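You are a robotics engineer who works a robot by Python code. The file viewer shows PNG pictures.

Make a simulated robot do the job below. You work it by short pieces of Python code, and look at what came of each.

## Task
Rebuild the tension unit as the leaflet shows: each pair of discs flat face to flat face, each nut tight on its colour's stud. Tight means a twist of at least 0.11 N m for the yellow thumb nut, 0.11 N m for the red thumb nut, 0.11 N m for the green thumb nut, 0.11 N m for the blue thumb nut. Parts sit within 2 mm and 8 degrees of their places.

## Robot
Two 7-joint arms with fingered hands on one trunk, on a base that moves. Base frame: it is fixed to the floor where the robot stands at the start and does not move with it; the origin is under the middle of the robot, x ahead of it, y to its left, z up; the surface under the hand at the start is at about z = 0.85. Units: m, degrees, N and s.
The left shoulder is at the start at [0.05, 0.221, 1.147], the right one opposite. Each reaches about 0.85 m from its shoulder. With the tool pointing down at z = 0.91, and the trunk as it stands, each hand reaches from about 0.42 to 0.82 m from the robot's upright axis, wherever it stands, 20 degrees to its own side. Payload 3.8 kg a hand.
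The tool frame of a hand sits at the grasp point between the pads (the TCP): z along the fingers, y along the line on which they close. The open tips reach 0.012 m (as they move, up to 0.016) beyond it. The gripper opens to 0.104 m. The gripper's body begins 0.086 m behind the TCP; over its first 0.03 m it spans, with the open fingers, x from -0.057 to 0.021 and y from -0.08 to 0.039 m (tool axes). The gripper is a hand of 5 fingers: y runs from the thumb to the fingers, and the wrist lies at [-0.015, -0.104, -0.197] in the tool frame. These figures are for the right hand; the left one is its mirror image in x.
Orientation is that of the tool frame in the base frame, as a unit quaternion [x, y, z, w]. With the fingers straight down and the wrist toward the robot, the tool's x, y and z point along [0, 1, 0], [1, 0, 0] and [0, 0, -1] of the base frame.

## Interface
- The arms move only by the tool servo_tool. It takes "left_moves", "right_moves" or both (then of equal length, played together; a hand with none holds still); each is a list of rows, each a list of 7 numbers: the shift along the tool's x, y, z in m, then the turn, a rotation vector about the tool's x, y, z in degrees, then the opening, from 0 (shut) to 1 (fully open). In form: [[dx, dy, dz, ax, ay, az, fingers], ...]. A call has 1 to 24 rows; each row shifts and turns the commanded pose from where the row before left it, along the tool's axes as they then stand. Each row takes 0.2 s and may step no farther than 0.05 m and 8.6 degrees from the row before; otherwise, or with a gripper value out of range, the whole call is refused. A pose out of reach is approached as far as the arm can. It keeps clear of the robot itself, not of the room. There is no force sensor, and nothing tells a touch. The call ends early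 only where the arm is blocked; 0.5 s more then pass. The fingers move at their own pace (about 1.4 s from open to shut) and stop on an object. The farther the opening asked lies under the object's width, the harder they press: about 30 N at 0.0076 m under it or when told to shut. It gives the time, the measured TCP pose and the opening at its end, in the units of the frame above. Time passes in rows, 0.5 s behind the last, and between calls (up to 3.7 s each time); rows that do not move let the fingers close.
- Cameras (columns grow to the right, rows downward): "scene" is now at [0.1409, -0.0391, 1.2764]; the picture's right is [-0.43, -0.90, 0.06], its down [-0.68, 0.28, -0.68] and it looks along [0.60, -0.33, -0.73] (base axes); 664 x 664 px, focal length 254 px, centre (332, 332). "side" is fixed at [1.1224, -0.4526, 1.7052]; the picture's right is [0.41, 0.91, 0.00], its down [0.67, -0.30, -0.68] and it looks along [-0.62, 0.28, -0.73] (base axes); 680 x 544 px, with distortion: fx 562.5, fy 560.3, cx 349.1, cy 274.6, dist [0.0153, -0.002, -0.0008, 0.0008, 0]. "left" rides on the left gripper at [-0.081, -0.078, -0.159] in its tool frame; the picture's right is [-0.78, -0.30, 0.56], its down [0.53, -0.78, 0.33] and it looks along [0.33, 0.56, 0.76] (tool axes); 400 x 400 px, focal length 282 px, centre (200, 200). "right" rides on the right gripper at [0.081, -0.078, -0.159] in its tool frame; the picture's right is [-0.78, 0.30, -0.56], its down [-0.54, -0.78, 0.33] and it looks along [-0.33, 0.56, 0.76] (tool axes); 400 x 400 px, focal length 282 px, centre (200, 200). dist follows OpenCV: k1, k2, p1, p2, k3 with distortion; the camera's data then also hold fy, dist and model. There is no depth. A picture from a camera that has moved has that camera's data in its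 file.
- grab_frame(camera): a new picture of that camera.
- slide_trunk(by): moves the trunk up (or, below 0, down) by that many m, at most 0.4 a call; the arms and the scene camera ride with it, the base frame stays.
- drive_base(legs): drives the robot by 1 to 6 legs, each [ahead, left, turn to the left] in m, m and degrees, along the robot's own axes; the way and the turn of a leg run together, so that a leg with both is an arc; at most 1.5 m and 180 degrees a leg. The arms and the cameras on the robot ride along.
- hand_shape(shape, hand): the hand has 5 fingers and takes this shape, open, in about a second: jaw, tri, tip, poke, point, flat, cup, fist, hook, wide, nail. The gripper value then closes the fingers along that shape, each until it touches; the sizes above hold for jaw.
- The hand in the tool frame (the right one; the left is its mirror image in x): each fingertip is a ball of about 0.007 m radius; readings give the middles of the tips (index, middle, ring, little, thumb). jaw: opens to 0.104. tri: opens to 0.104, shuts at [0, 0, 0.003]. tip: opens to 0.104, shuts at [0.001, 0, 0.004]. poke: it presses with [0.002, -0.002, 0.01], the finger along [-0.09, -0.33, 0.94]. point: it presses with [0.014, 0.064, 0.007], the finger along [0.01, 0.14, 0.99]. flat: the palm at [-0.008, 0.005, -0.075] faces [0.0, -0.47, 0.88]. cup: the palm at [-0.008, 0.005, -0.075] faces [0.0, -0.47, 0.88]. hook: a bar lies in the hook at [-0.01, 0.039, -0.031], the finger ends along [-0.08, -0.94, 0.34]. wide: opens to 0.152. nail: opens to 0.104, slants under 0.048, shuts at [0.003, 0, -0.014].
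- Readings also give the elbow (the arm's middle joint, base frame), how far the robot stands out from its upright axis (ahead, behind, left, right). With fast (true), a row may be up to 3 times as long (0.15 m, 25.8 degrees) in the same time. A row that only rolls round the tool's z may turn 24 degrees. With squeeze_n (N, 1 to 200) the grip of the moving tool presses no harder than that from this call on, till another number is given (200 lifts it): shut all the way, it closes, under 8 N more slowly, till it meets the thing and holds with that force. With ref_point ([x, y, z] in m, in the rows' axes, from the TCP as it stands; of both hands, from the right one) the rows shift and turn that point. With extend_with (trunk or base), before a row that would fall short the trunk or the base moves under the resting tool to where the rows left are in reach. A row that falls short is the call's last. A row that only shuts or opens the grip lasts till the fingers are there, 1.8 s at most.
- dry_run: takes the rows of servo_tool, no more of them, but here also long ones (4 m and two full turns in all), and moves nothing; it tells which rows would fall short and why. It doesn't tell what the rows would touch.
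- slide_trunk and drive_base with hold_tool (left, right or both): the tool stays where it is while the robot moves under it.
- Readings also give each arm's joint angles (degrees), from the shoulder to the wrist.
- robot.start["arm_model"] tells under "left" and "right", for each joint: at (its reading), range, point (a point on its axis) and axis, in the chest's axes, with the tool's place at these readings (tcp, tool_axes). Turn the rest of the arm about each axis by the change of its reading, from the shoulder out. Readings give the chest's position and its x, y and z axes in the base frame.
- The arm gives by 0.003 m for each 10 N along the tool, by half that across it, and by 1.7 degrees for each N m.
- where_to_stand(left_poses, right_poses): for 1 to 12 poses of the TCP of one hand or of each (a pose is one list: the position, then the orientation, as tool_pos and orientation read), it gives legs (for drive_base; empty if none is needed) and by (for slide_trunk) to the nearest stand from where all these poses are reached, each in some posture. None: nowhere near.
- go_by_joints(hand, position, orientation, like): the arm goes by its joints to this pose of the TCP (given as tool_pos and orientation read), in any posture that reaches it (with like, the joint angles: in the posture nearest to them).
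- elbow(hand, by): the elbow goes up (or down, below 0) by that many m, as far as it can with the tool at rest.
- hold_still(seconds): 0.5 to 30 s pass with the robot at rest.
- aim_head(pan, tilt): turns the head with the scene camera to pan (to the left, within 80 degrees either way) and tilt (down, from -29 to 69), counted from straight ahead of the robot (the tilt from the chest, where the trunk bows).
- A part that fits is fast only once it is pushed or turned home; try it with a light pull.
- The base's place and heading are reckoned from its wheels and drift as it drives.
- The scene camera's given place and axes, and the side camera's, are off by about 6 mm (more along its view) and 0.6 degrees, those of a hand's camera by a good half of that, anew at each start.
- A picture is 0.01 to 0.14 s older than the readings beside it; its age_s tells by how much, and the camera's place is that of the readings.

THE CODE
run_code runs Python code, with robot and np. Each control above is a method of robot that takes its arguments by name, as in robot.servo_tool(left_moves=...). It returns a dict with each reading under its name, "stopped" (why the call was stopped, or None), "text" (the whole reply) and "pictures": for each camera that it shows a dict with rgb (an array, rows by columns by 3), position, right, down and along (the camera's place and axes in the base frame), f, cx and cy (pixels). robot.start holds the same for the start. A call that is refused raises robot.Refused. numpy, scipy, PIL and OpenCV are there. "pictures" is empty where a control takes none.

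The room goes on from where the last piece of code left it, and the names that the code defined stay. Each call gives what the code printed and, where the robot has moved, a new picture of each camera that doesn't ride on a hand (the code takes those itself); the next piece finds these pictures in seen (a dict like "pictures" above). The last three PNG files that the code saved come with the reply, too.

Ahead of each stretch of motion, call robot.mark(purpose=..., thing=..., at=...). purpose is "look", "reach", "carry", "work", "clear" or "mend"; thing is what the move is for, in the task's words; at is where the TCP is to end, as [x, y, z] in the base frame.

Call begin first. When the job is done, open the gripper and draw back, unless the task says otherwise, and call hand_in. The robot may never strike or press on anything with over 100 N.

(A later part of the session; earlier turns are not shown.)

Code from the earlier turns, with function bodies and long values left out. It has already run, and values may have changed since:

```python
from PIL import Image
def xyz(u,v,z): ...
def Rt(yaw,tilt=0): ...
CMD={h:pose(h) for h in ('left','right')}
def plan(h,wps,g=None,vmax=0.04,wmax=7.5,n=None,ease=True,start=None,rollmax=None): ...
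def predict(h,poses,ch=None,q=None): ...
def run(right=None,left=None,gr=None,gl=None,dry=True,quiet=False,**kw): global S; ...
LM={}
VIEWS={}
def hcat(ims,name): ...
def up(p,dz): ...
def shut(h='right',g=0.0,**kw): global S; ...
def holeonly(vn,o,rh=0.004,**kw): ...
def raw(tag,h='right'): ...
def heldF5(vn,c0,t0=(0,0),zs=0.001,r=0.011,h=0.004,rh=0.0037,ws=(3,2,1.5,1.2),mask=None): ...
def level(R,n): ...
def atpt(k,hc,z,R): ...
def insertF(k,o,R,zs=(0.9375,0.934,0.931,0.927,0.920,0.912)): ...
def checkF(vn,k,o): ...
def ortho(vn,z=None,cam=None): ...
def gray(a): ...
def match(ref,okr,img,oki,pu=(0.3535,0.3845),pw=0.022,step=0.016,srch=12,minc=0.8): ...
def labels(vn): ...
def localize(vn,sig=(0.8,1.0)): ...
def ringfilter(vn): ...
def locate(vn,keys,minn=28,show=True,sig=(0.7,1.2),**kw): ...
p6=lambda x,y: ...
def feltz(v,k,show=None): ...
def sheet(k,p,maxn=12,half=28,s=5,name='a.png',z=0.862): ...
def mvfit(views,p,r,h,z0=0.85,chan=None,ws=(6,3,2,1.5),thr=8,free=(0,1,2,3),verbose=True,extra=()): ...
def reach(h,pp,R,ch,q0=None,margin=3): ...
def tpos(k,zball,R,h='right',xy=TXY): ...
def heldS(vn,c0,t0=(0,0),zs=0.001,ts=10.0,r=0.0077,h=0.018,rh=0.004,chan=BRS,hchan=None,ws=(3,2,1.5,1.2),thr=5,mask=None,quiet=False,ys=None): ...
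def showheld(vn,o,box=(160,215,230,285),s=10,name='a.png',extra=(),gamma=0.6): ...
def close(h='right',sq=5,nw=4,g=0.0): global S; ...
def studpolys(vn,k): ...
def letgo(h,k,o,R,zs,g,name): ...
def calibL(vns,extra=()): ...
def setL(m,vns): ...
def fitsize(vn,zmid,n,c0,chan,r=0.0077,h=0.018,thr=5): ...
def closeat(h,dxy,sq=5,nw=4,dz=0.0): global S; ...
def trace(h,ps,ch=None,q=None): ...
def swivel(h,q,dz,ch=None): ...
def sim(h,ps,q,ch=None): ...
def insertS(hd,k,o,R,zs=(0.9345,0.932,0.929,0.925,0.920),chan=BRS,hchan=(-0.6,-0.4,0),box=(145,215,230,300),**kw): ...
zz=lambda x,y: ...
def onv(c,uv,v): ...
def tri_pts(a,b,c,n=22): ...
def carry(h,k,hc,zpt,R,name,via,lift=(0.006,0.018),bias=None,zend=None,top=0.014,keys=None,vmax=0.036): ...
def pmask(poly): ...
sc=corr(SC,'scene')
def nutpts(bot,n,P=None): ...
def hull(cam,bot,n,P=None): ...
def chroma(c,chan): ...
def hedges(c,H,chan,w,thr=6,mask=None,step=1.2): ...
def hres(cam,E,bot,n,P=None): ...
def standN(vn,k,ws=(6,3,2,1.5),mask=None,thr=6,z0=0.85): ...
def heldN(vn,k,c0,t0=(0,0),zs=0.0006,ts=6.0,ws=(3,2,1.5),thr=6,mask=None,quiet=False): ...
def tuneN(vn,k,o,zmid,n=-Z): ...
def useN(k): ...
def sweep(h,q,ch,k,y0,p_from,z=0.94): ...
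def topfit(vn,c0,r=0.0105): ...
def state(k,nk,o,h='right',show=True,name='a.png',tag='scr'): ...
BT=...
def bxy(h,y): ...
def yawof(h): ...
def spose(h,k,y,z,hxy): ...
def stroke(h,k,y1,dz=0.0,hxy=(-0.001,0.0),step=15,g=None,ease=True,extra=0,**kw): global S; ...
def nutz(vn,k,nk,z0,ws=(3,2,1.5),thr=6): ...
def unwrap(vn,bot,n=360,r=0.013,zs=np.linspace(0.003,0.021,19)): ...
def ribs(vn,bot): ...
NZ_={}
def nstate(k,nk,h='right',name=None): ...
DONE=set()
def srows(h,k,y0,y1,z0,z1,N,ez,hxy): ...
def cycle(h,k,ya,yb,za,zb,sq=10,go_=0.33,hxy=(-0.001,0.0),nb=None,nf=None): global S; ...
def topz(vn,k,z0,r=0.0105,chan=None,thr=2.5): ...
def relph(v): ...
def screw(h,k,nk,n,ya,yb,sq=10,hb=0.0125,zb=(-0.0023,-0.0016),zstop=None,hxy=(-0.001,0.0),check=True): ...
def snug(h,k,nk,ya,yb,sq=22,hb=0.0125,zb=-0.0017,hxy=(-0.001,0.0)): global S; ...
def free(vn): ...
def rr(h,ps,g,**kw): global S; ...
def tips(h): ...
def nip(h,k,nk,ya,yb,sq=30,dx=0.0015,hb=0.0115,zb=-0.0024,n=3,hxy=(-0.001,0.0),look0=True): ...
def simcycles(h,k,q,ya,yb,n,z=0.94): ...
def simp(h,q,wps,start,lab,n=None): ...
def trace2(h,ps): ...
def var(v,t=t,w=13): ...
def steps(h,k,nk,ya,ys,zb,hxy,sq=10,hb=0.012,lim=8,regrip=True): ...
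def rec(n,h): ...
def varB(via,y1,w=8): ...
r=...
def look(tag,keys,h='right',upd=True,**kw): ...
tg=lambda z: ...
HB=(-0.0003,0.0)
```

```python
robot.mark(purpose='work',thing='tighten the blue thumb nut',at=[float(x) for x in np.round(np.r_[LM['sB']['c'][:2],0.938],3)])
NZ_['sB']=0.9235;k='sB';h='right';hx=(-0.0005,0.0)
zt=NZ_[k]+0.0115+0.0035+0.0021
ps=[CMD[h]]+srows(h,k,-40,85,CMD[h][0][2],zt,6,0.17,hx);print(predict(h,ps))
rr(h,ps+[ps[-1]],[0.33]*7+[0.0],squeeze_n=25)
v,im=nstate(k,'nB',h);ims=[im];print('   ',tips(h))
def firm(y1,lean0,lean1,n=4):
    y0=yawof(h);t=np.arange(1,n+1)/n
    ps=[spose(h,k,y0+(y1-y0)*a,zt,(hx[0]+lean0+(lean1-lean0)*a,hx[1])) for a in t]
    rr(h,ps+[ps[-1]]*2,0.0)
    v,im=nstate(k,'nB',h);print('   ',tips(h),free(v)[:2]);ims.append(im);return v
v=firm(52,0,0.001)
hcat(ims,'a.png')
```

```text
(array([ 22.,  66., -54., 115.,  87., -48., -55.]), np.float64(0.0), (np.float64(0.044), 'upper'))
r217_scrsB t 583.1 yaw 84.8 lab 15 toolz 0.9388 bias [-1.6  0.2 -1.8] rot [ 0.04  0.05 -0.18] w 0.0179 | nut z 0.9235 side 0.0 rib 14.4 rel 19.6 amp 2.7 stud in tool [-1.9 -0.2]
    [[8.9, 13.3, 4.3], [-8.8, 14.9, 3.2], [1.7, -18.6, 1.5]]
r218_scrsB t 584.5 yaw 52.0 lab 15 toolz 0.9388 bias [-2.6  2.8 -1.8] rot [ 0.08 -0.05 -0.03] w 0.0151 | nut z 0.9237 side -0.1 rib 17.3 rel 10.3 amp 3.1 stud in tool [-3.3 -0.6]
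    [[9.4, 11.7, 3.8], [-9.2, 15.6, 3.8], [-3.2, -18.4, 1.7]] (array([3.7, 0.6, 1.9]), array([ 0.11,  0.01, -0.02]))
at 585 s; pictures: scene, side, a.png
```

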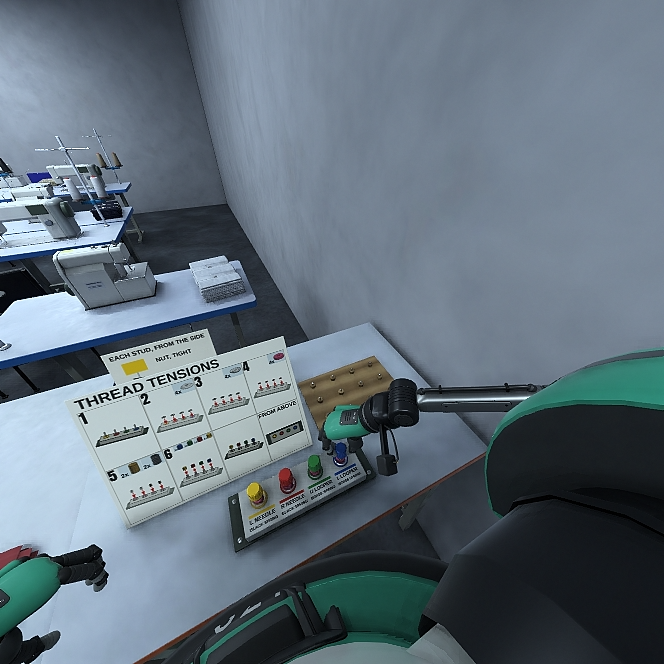

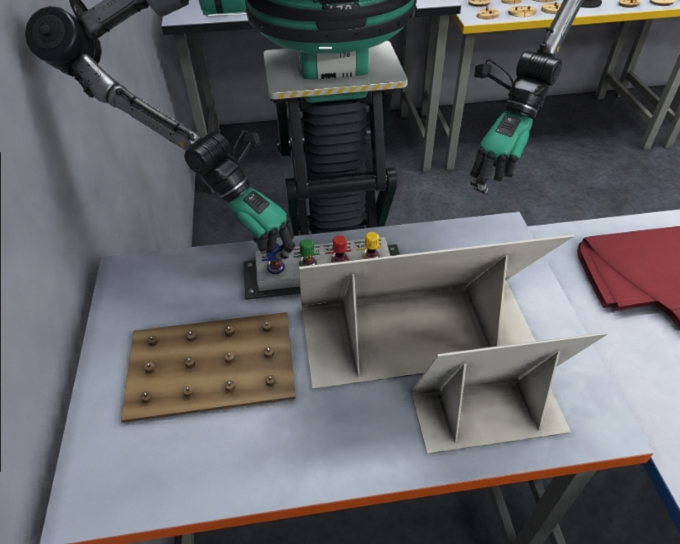

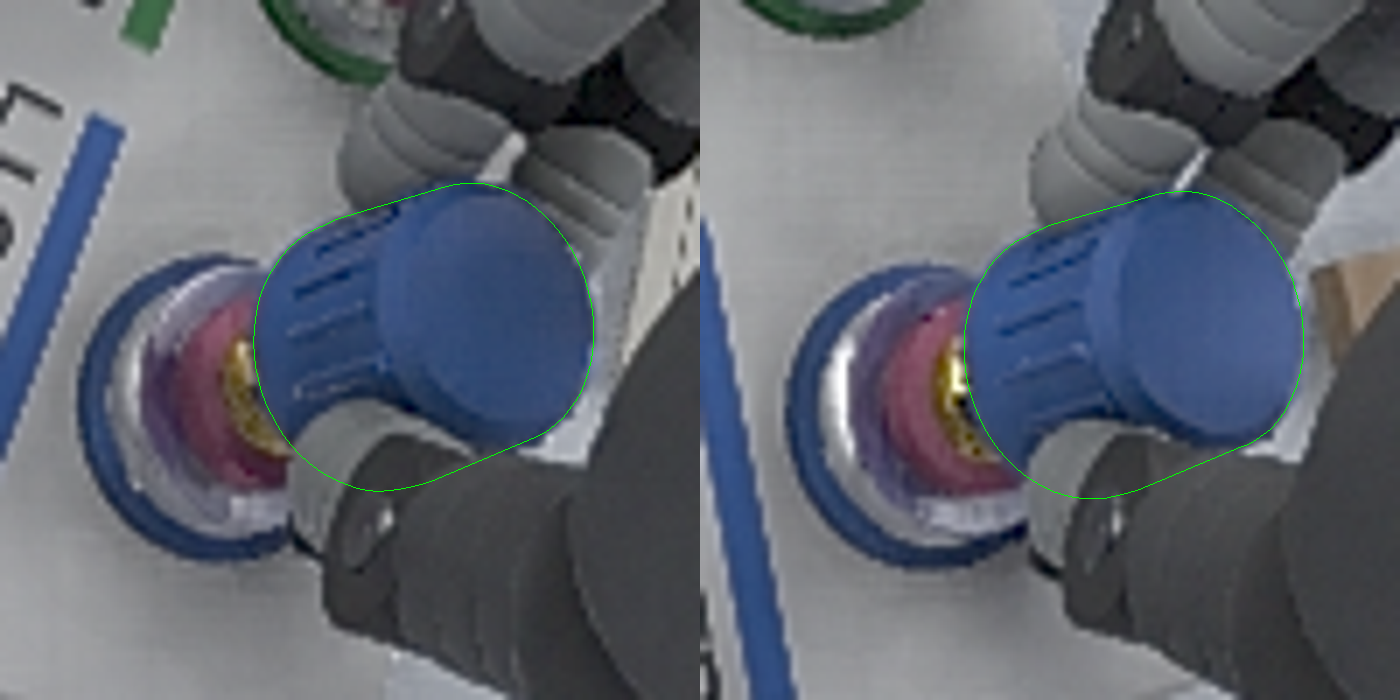

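```python
v=firm(34,0.001,0.004,n=3)
hcat(ims[-2:],'a.png')
```

```text
r219_scrsB t 585.7 yaw 34.1 lab 12 toolz 0.9394 bias [-2.7  5.5 -1.2] rot [ 0.18 -0.17  0.05] w 0.015 | nut z 0.9237 side -0.2 rib 19.9 rel 8.3 amp 3.6 stud in tool [-2.6 -0.7]
    [[9.4, 11.7, 3.8], [-8.4, 16.5, 3.4], [-1.9, -17.7, 1.7]] (array([5.9, 0.8, 1.5]), array([ 0.37, -0.41,  0.14]))
at 586 s; pictures: scene, side, a.png
```

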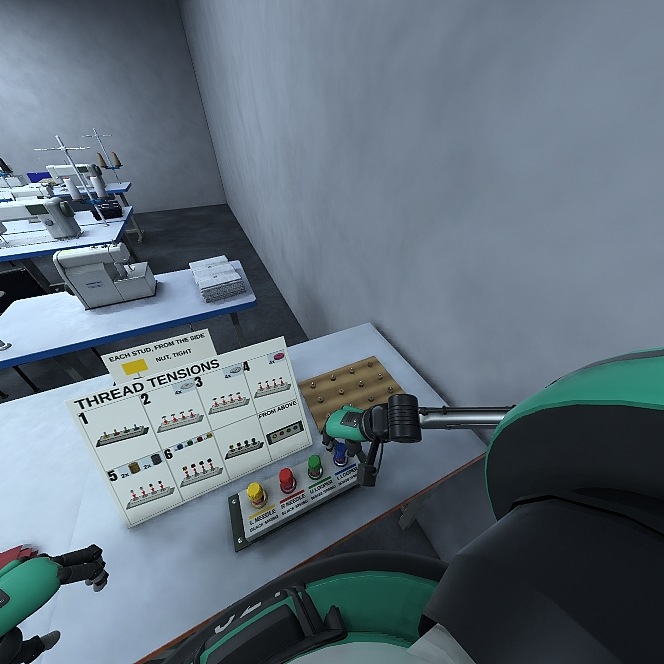

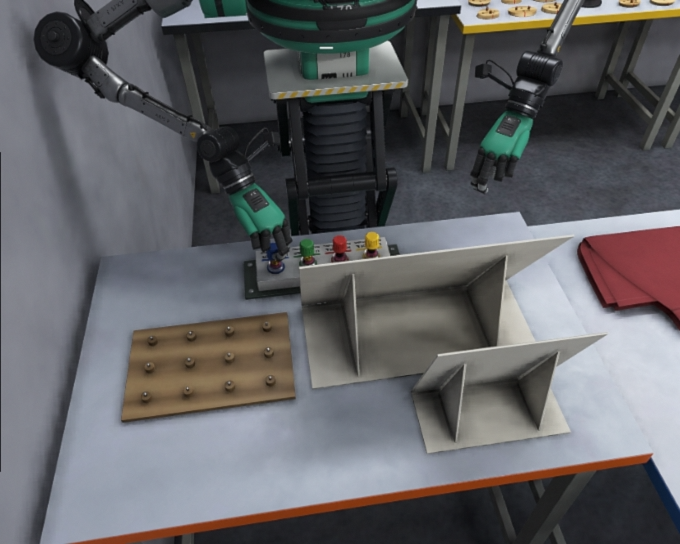

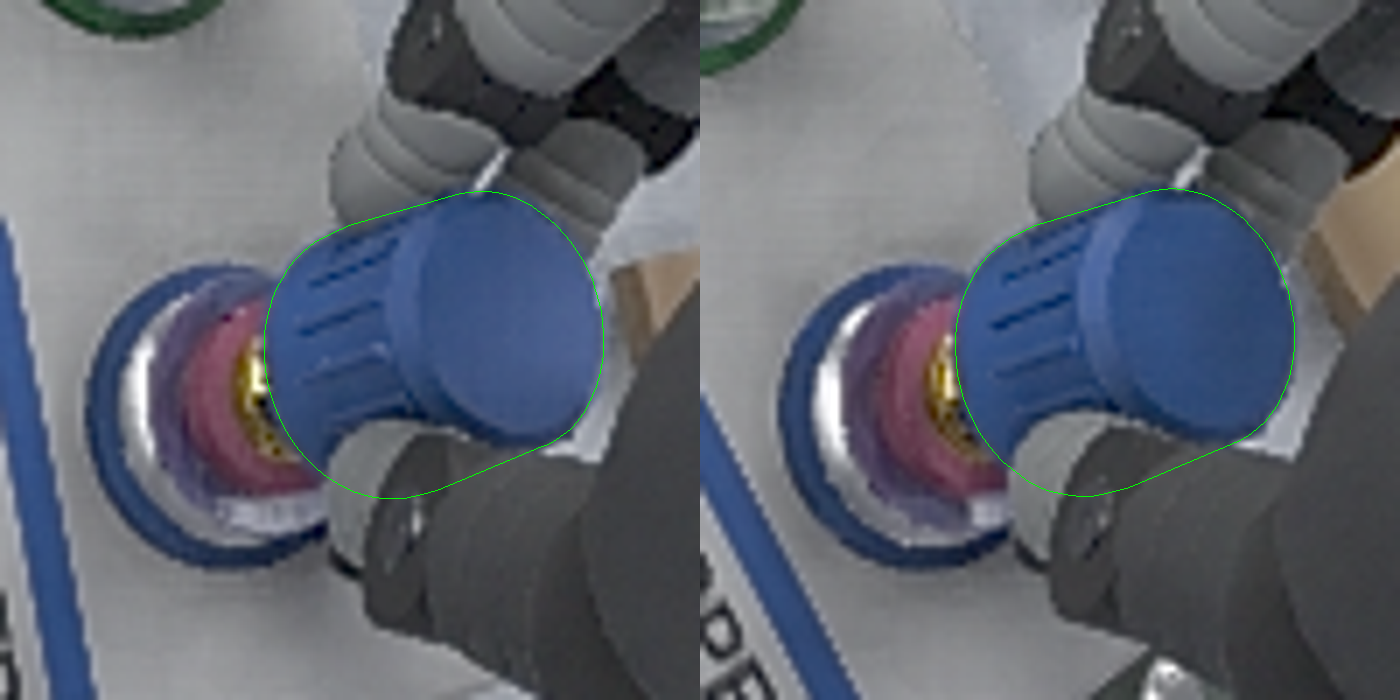

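```python
v=firm(16,0.004,0.0035,n=3)
hcat(ims[-2:],'a.png')
```

```text
r220_scrsB t 586.8 yaw 16.1 lab 8 toolz 0.9388 bias [-1.4  4.  -1.8] rot [-0.02 -0.16  0.1 ] w 0.0155 | nut z 0.9233 side -0.0 rib 8.9 rel 15.3 amp 4.3 stud in tool [-1.3  0.7]
    [[11.2, 13.2, 3.3], [-10.4, 14.3, 3.0], [-2.1, -17.5, 1.7]] (array([ 4.2, -0.2,  1.8]), array([-0.02, -0.04,  0.12]))
at 587 s; pictures: scene, side, a.png
```

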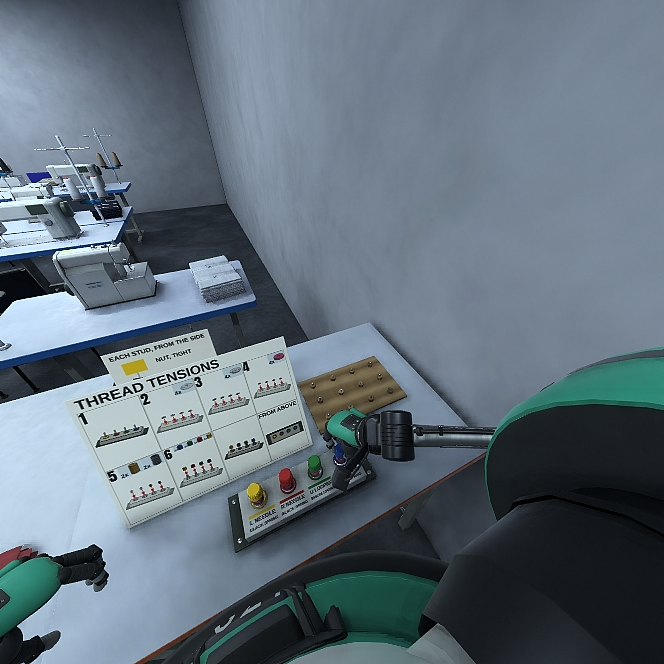

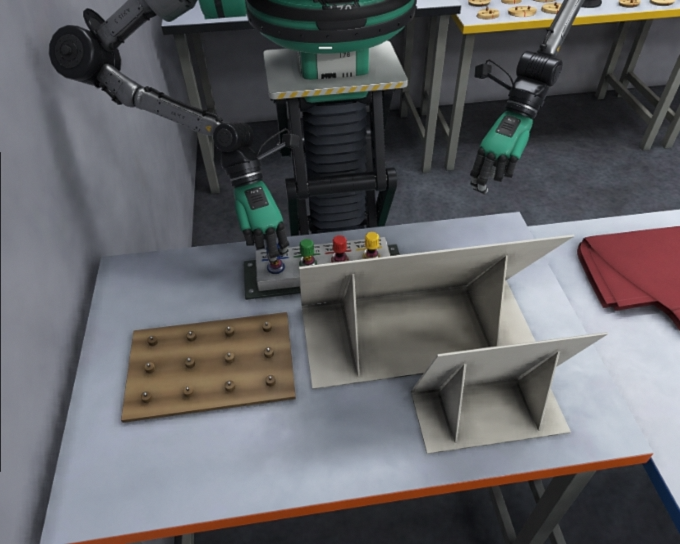

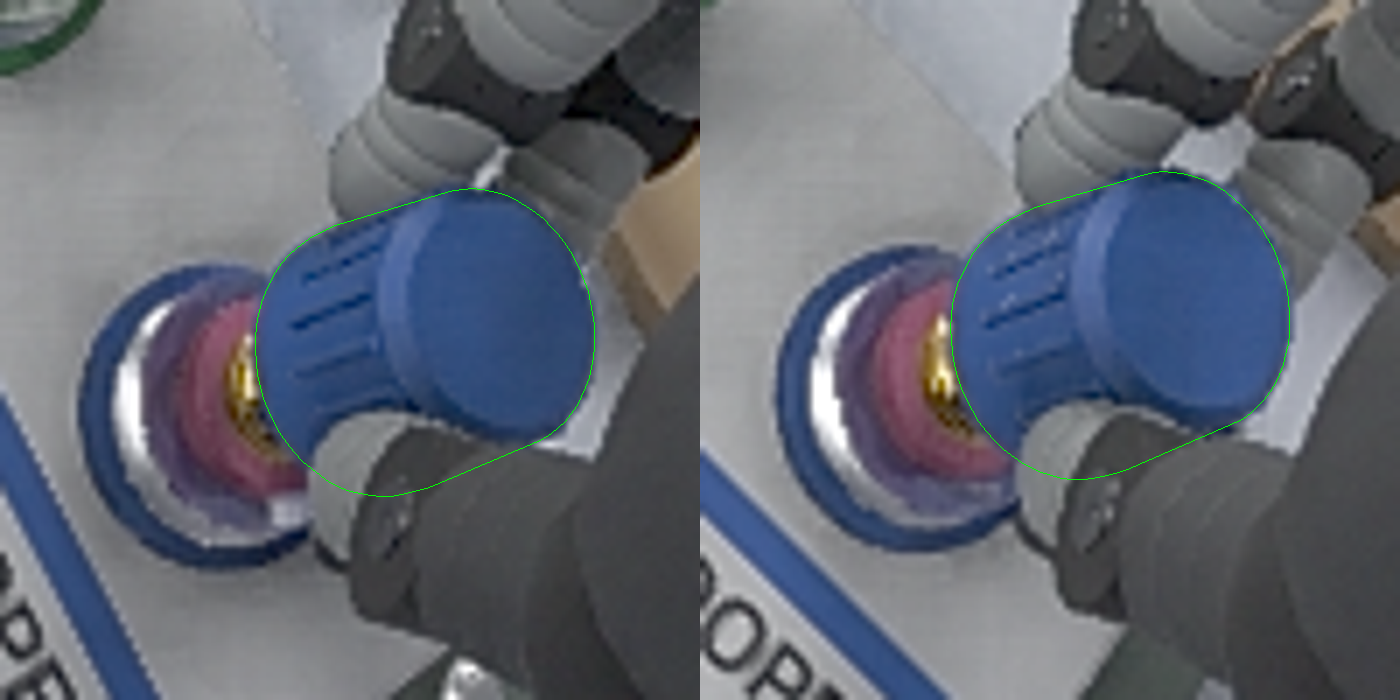

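```python
shut('right',0.34)
v1,i1=nstate('sB','nB','right');print(free(v1))
ia,ib=nip('right','sB','nB',16,-10,sq=25,dx=-0.003,zb=-0.002,hxy=(-0.001,0.0),n=4)
hcat([i.resize((550,550)) for i in (i1,ia,ib)],'a.png')
```

```text
t 588.3 w 0.0353 [0.0092, 0.0249, 0.0038] [-0.0093, 0.0239, 0.003] [0.0003, -0.0258, 0.0029] None
r221_scrsB t 588.3 yaw 15.9 lab 8 toolz 0.9387 bias [ 0.2  0.9 -1.9] rot [-0.05 -0.12 -0.11] w 0.0353 | nut z 0.9236 side -0.0 rib 9.1 rel 15.7 amp 3.6 stud in tool [2.2 0. ]
(array([0.9, 0.5, 1.9]), array([-0.13, -0.01, -0.14]), 8, ['sB'])
r222_scrsB t 590.3 yaw 15.9 lab 8 toolz 0.9383 bias [-0.7  1.2 -2.3] rot [-0.06 -0.12 -0.07] w 0.018 | nut z 0.9234 side -0.1 rib 10.9 rel 17.5 amp 4.0 stud in tool [-2.4  0.8]
     [[9.4, 14.2, 2.8], [-9.1, 16.6, 2.9], [0.5, -17.1, 2.7]]
r223_scrsB t 591.5 yaw -8.8 lab 7 toolz 0.9386 bias [ 0.2  6.2 -2. ] rot [ 0.   -0.04  1.22] w 0.0164 | nut z 0.9233 side -0.2 rib 3.2 rel 12.0 amp 4.0 stud in tool [-4.   1.7]
     [[10.5, 12.5, 2.9], [-9.6, 18.3, 3.9], [-4.5, -15.5, 1.9]] (array([ 6.2, -1.1,  1.9]), array([-0.16, -0.31,  1.28])) read [ 6.4 -0.8  2.6]
at 591 s; pictures: scene, side, a.png
```

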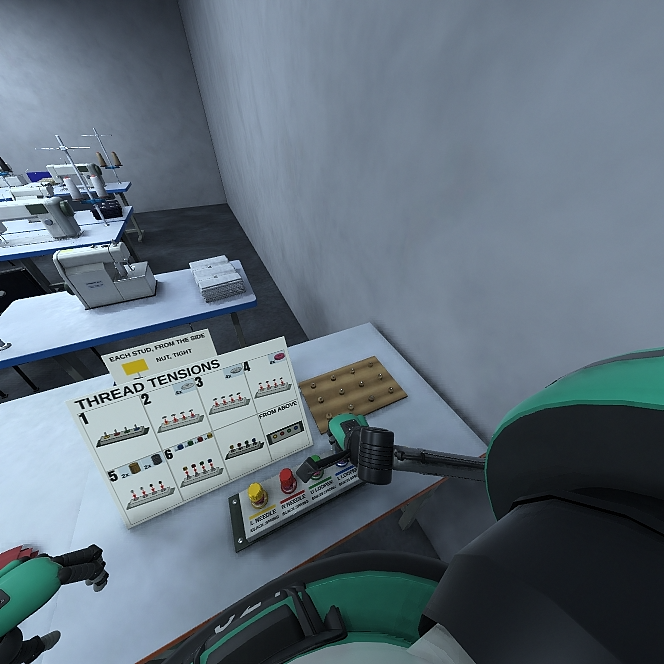

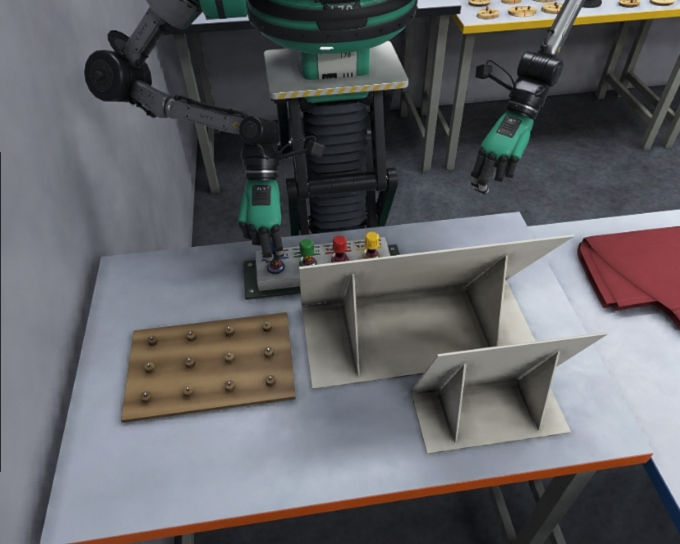

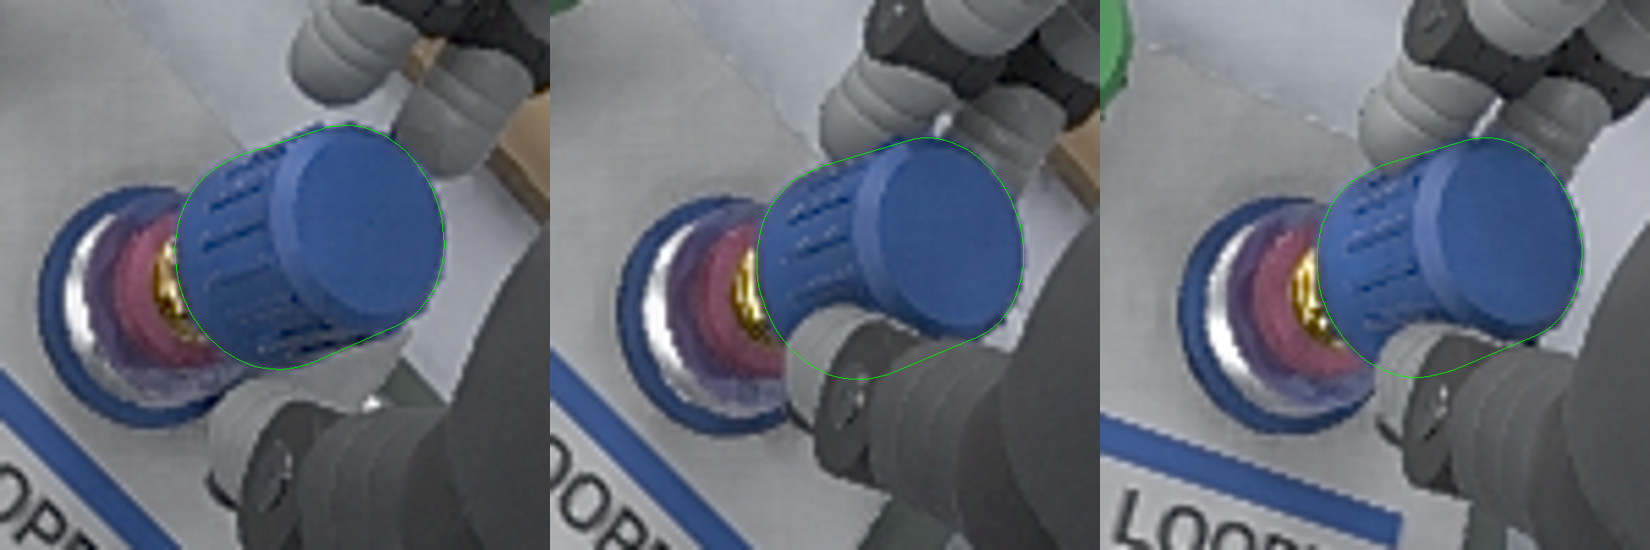

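```python
S=robot.hold_still(seconds=0.5)
v0,i0=nstate('sB','nB','right');print(free(v0),tips('right'))
shut('right',0.35)
v1,i1=nstate('sB','nB','right');print(free(v1))
hcat([i0,i1],'a.png')
```

```text
r224_scrsB t 592.0 yaw -9.6 lab 7 toolz 0.9387 bias [-0.1  5.8 -1.9] rot [ 0.01 -0.03  0.38] w 0.0165 | nut z 0.9233 side 0.0 rib 1.7 rel 11.3 amp 4.2 stud in tool [-3.5  2. ]
(array([ 5.8, -0.9,  2.1]), array([-0.02,  0.26,  0.43]), 7, ['sB']) [[10.5, 12.5, 2.9], [-10.1, 16.9, 3.9], [-4.8, -16.5, 1.9]]
t 593.5 w 0.0383 [0.009, 0.0262, 0.0041] [-0.0088, 0.0249, 0.0046] [-0.0006, -0.0261, 0.0032] None
r225_scrsB t 593.5 yaw -10.1 lab 7 toolz 0.9394 bias [-0.2  1.  -1.2] rot [-0.15  0.11 -0.13] w 0.0383 | nut z 0.9237 side -0.0 rib 0.7 rel 10.8 amp 4.6 stud in tool [1.3 1.2]
(array([ 1.1, -0.1,  1.5]), array([-0.22,  0.45, -0.15]), 7, ['sB'])
at 593 s; pictures: scene, side, a.png
```

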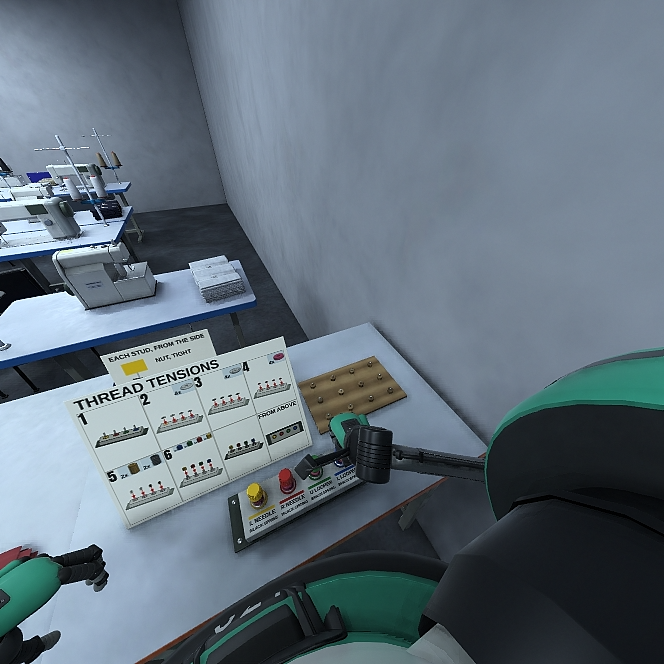

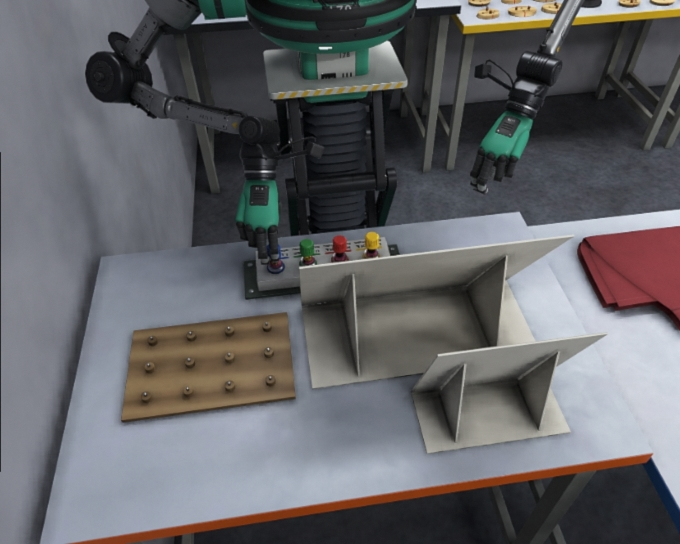

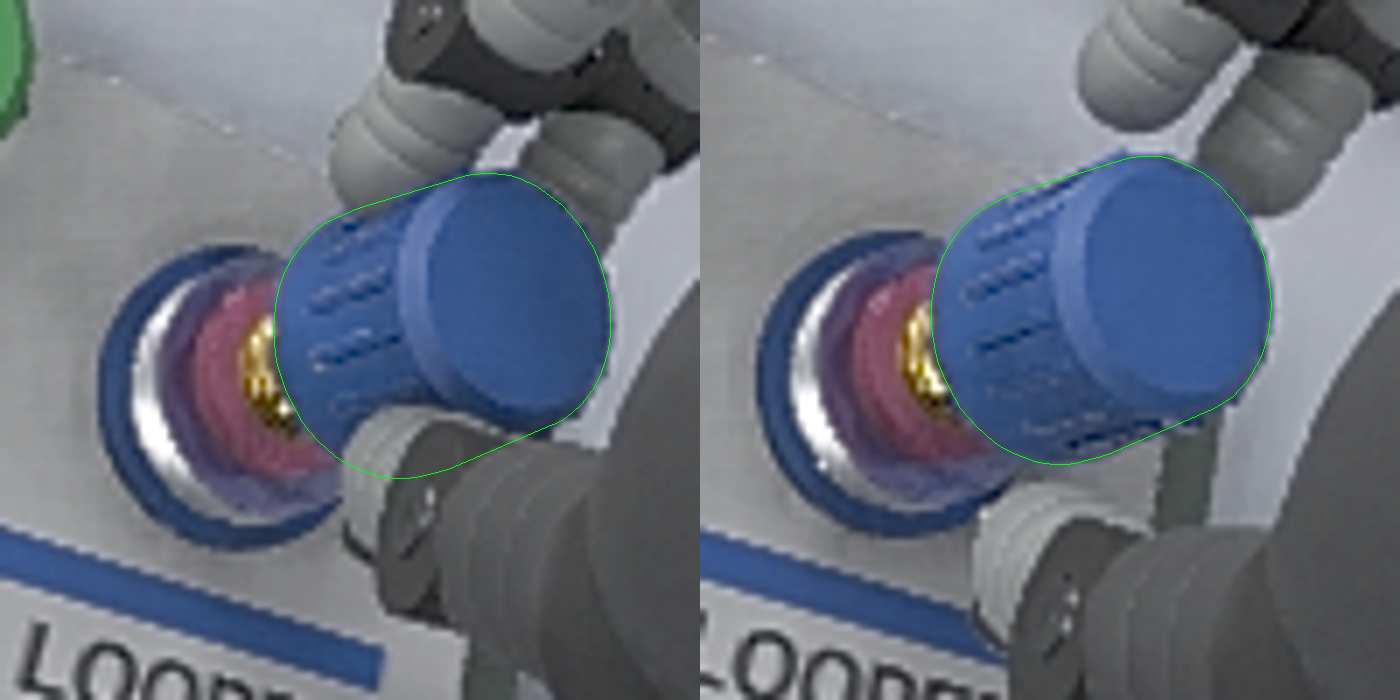

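```python
BT['right']=[(-40,1.0,0.6),(-10,0.2,0.9),(20,0.0,0.9),(75,-0.3,0.0),(110,-0.3,-0.6),(175,0.6,-0.8),(200,1.0,-1.0)]
ia,ib=nip('right','sB','nB',-10,-36,sq=25,dx=-0.003,zb=-0.002,hxy=(-0.0003,0.0),n=4)
S=robot.hold_still(seconds=0.5)
v0,i0=nstate('sB','nB','right');print(free(v0),tips('right'))
hcat([ia,i0],'a.png')
```

```text
r226_scrsB t 595.4 yaw -10.1 lab 7 toolz 0.9392 bias [ 0.7  0.7 -1.4] rot [-0.11  0.07 -0.09] w 0.0168 | nut z 0.9233 side -0.0 rib 0.9 rel 11.0 amp 4.0 stud in tool [-0.2 -0.5]
     [[9.1, 13.5, 3.5], [-10.6, 12.6, 3.3], [-1.4, -18.7, 1.8]]
r227_scrsB t 596.6 yaw -35.1 lab 7 toolz 0.9394 bias [ 2.9  3.8 -1.2] rot [ 0.04 -0.23  0.92] w 0.0149 | nut z 0.9233 side -0.2 rib 21.1 rel 11.1 amp 4.1 stud in tool [-1.1  0.2]
     [[9.9, 12.2, 3.8], [-11.3, 13.8, 3.5], [-5.0, -17.6, 1.9]] (array([4.8, 0.2, 1.3]), array([ 0.06, -0.21,  0.98])) read [4.6 0.6 1. ]
r228_scrsB t 597.1 yaw -35.6 lab 7 toolz 0.9393 bias [ 1.8  1.9 -1.4] rot [-0.06 -0.15  0.44] w 0.0146 | nut z 0.9236 side -0.2 rib 21.5 rel 12.0 amp 4.7 stud in tool [ 1.2 -0.1]
(array([2.7, 0.4, 1.5]), array([-0.12, -0.06,  0.5 ]), 7, ['sB']) [[10.2, 15.0, 4.4], [-8.1, 12.5, 3.6], [-1.0, -17.5, 2.6]]
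at 597 s; pictures: scene, side, a.png
```

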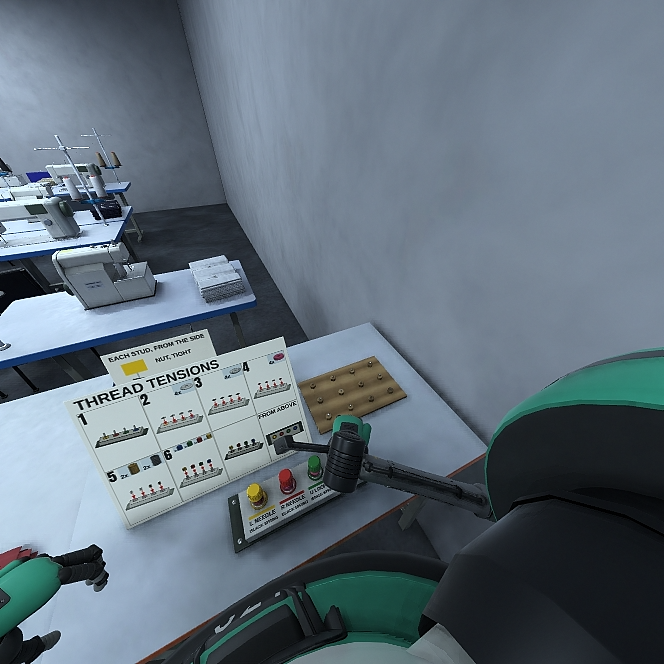

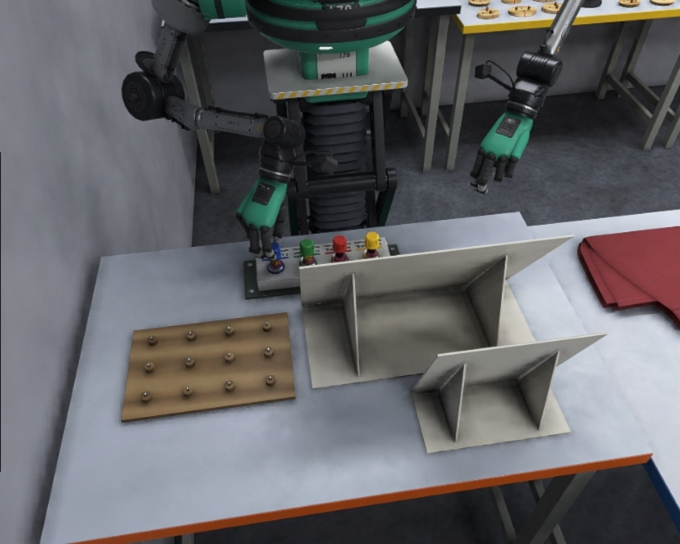

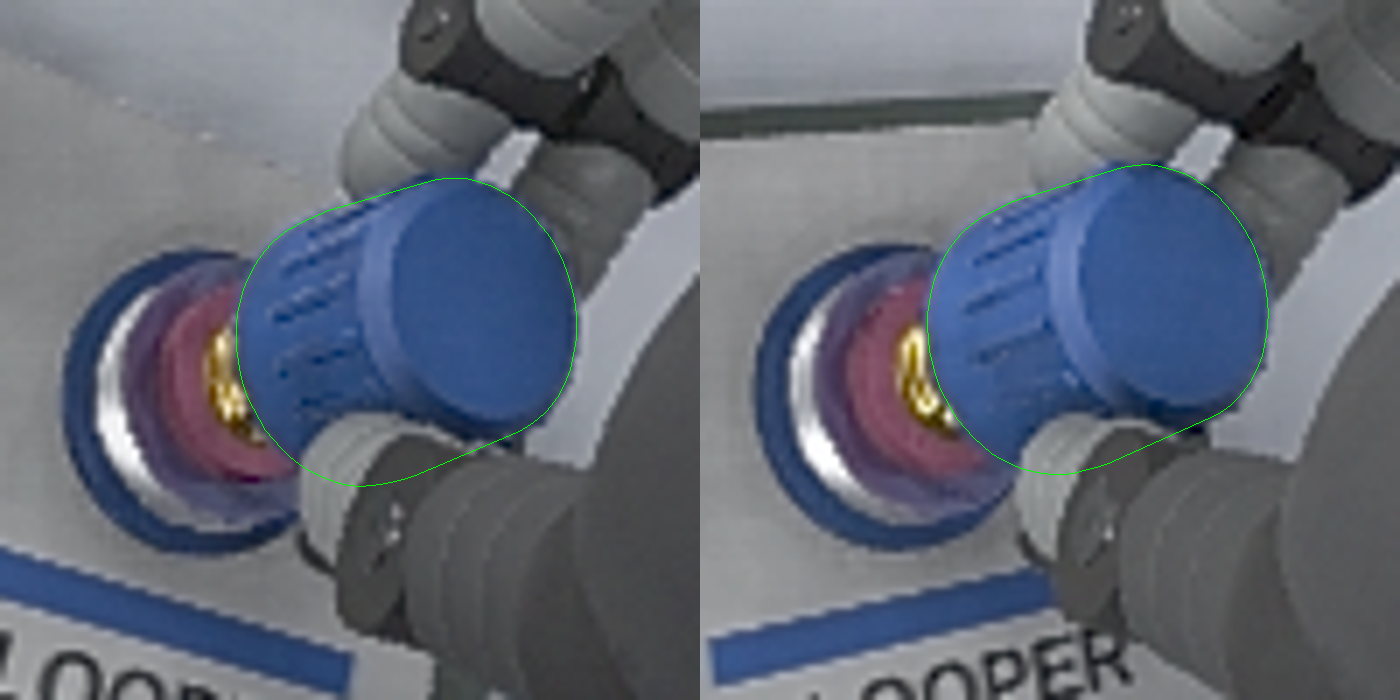

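```python
robot.mark(purpose='clear',thing='blue thumb nut',at=[float(x) for x in np.round(xyz(0.35,-0.27,1.0),3)])
shut('right',0.40)
v1,i1=nstate('sB','nB','right');print(free(v1));i1.save('a.png')
p0,R0=CMD['right']
end=xyz(0.35,-0.28,1.0)
ps=[(up(p0,d),R0) for d in (0.007,0.02)]
ps+=plan('right',[(up(p0,0.042)+xyz(-0.004,-0.01,0),R0),(end,Rt(-30))],start=ps[-1],vmax=0.03)
tr=trace2('right',ps);print(len(ps),max(x[0] for x in tr),min(x[3] for x in tr),tr[-1])
```

```text
t 598.8 w 0.0425 [0.0074, 0.0276, 0.0042] [-0.0083, 0.0276, 0.0041] [0.001, -0.0288, 0.0028] None
r229_scrsB t 598.8 yaw -36.1 lab 6 toolz 0.9391 bias [ 0.7  1.3 -1.5] rot [-0.17 -0.06 -0.08] w 0.0425 | nut z 0.9235 side -0.2 rib 0.4 rel 14.0 amp 4.6 stud in tool [2.3 0.5]
(array([ 1.4, -0.2,  1.5]), array([-0.08, -0.07, -0.11]), 6, ['sB'])
8 11.0 (np.float64(0.035), 'upper') (np.float64(11.0), [-28, 72, -17, 143, 5, -79, 94], np.float64(0.0293), (np.float64(0.035), 'upper'))
at 599 s; pictures: scene, side, a.png
```

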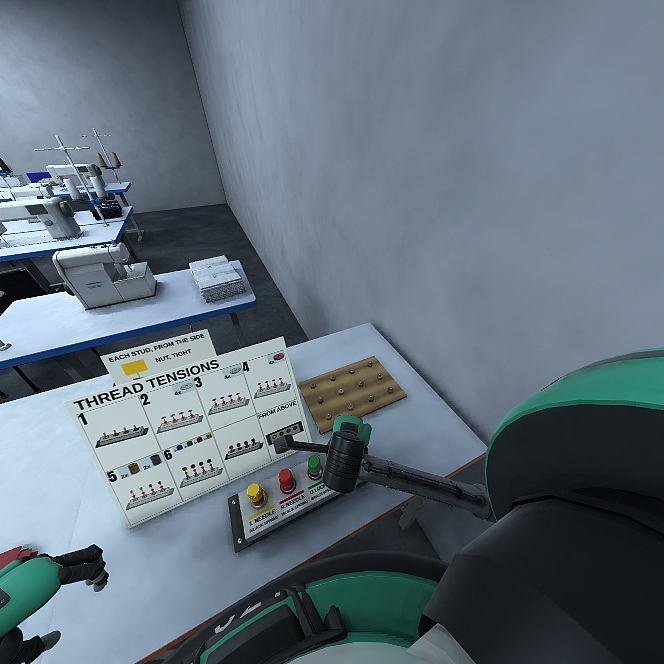

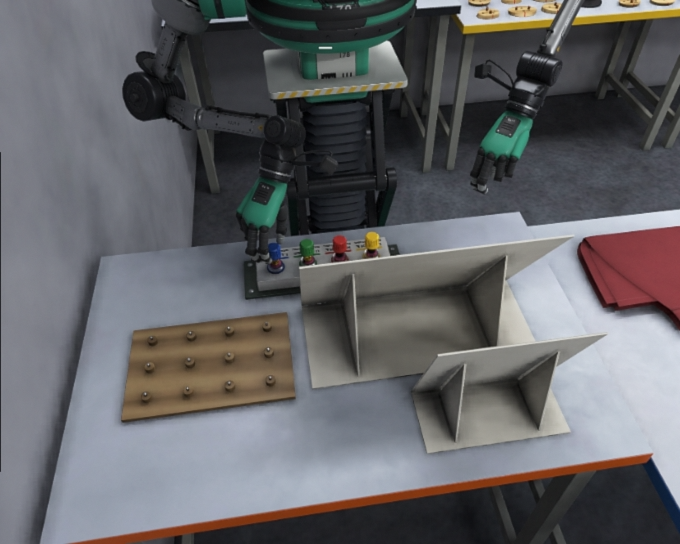

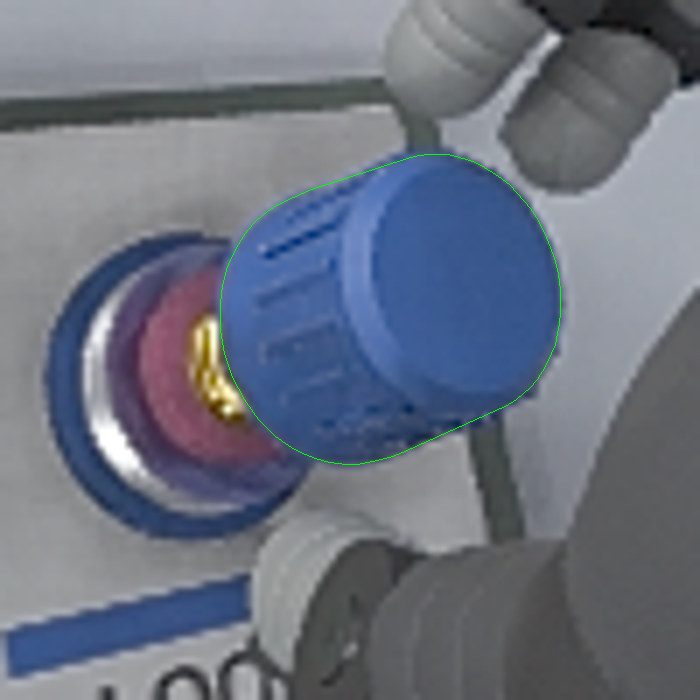

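```python
DONE.add('sB')
end=xyz(0.415,-0.32,0.99)
ps=[(up(p0,d),R0) for d in (0.007,0.02)]
ps+=plan('right',[(up(p0,0.040)+xyz(0.001,-0.012,0),R0),(end,Rt(-25))],start=ps[-1],vmax=0.03)
tr=trace2('right',ps);print(len(ps),max(x[0] for x in tr),min(x[3] for x in tr),tr[-1]);assert max(x[2] for x in tr)<0.002 and min(x[3] for x in tr)[0]>0.04
robot.mark(purpose='clear',thing='blue thumb nut',at=[float(x) for x in np.round(end,3)])
run(right=ps,gr=[0.40]*4+[0.5,0.6]+[0.7]*(len(ps)-6))
r=robot.grab_frame(camera='right')['pictures']['right'];l=robot.grab_frame(camera='left')['pictures']['left']
hcat([Image.fromarray(x['rgb']).resize((800,800),Image.LANCZOS) for x in (l,r)],'a.png')
sc=robot.grab_frame(camera='scene')['pictures']['scene']
Image.fromarray(sc['rgb'][320:570,50:450]).resize((1600,1000),Image.LANCZOS).save('b.png')
```

```text
9 9.0 (np.float64(0.038), 'upper') (np.float64(9.0), [-37, 68, 2, 137, 14, -69, 79], np.float64(0.0001), (np.float64(0.038), 'upper'))
Traceback (most recent call last):
  File "code236", line 5, in <module>
    tr=trace2('right',ps);print(len(ps),max(x[0] for x in tr),min(x[3] for x in tr),tr[-1]);assert max(x[2] for x in tr)<0.002 and min(x[3] for x in tr)[0]>0.04
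                                                                                                   ^^^^^^^^^^^^^^^^^^^^^^^^^^^^^^^^^^^^^^^^^^^^^^^^^^^^^^^^^^^^^
AssertionError
at 599 s; pictures: none, as the robot has not moved
```

```python
end=xyz(0.42,-0.30,0.975)
ps=[(up(p0,d),R0) for d in (0.007,0.02)]
ps+=plan('right',[(up(p0,0.034)+xyz(0.001,-0.012,0),R0),(end,Rt(-34))],start=ps[-1],vmax=0.03)
tr=trace2('right',ps);print(len(ps),max(x[0] for x in tr),min(x[3] for x in tr),tr[-1]);assert max(x[2] for x in tr)<0.002 and min(x[3] for x in tr)[0]>0.04
robot.mark(purpose='clear',thing='blue thumb nut',at=[float(x) for x in np.round(end,3)])
run(right=ps,gr=[0.40]*4+[0.5,0.6]+[0.7]*(len(ps)-6))
r=robot.grab_frame(camera='right')['pictures']['right'];l=robot.grab_frame(camera='left')['pictures']['left']
hcat([Image.fromarray(x['rgb']).resize((800,800),Image.LANCZOS) for x in (l,r)],'a.png')
sc=robot.grab_frame(camera='scene')['pictures']['scene']
Image.fromarray(sc['rgb'][320:570,50:450]).resize((1600,1000),Image.LANCZOS).save('b.png')
```

```text
8 6.0 (np.float64(0.067), 'upper') (np.float64(5.0), [-22, 57, -13, 135, 6, -81, 81], np.float64(0.0), (np.float64(0.067), 'upper'))
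right t 600.8 uvz [ 0.42   -0.2979  0.9725] err mm [ 0.   2.1 -2.5] deg [ 0.12 -0.32 -0.1 ] w 0.0725 q [-21.9, 56.2, -13.2, 134.4, 5.4, -80.8, 80.3]
at 601 s; pictures: scene, side, a.png, b.png
```

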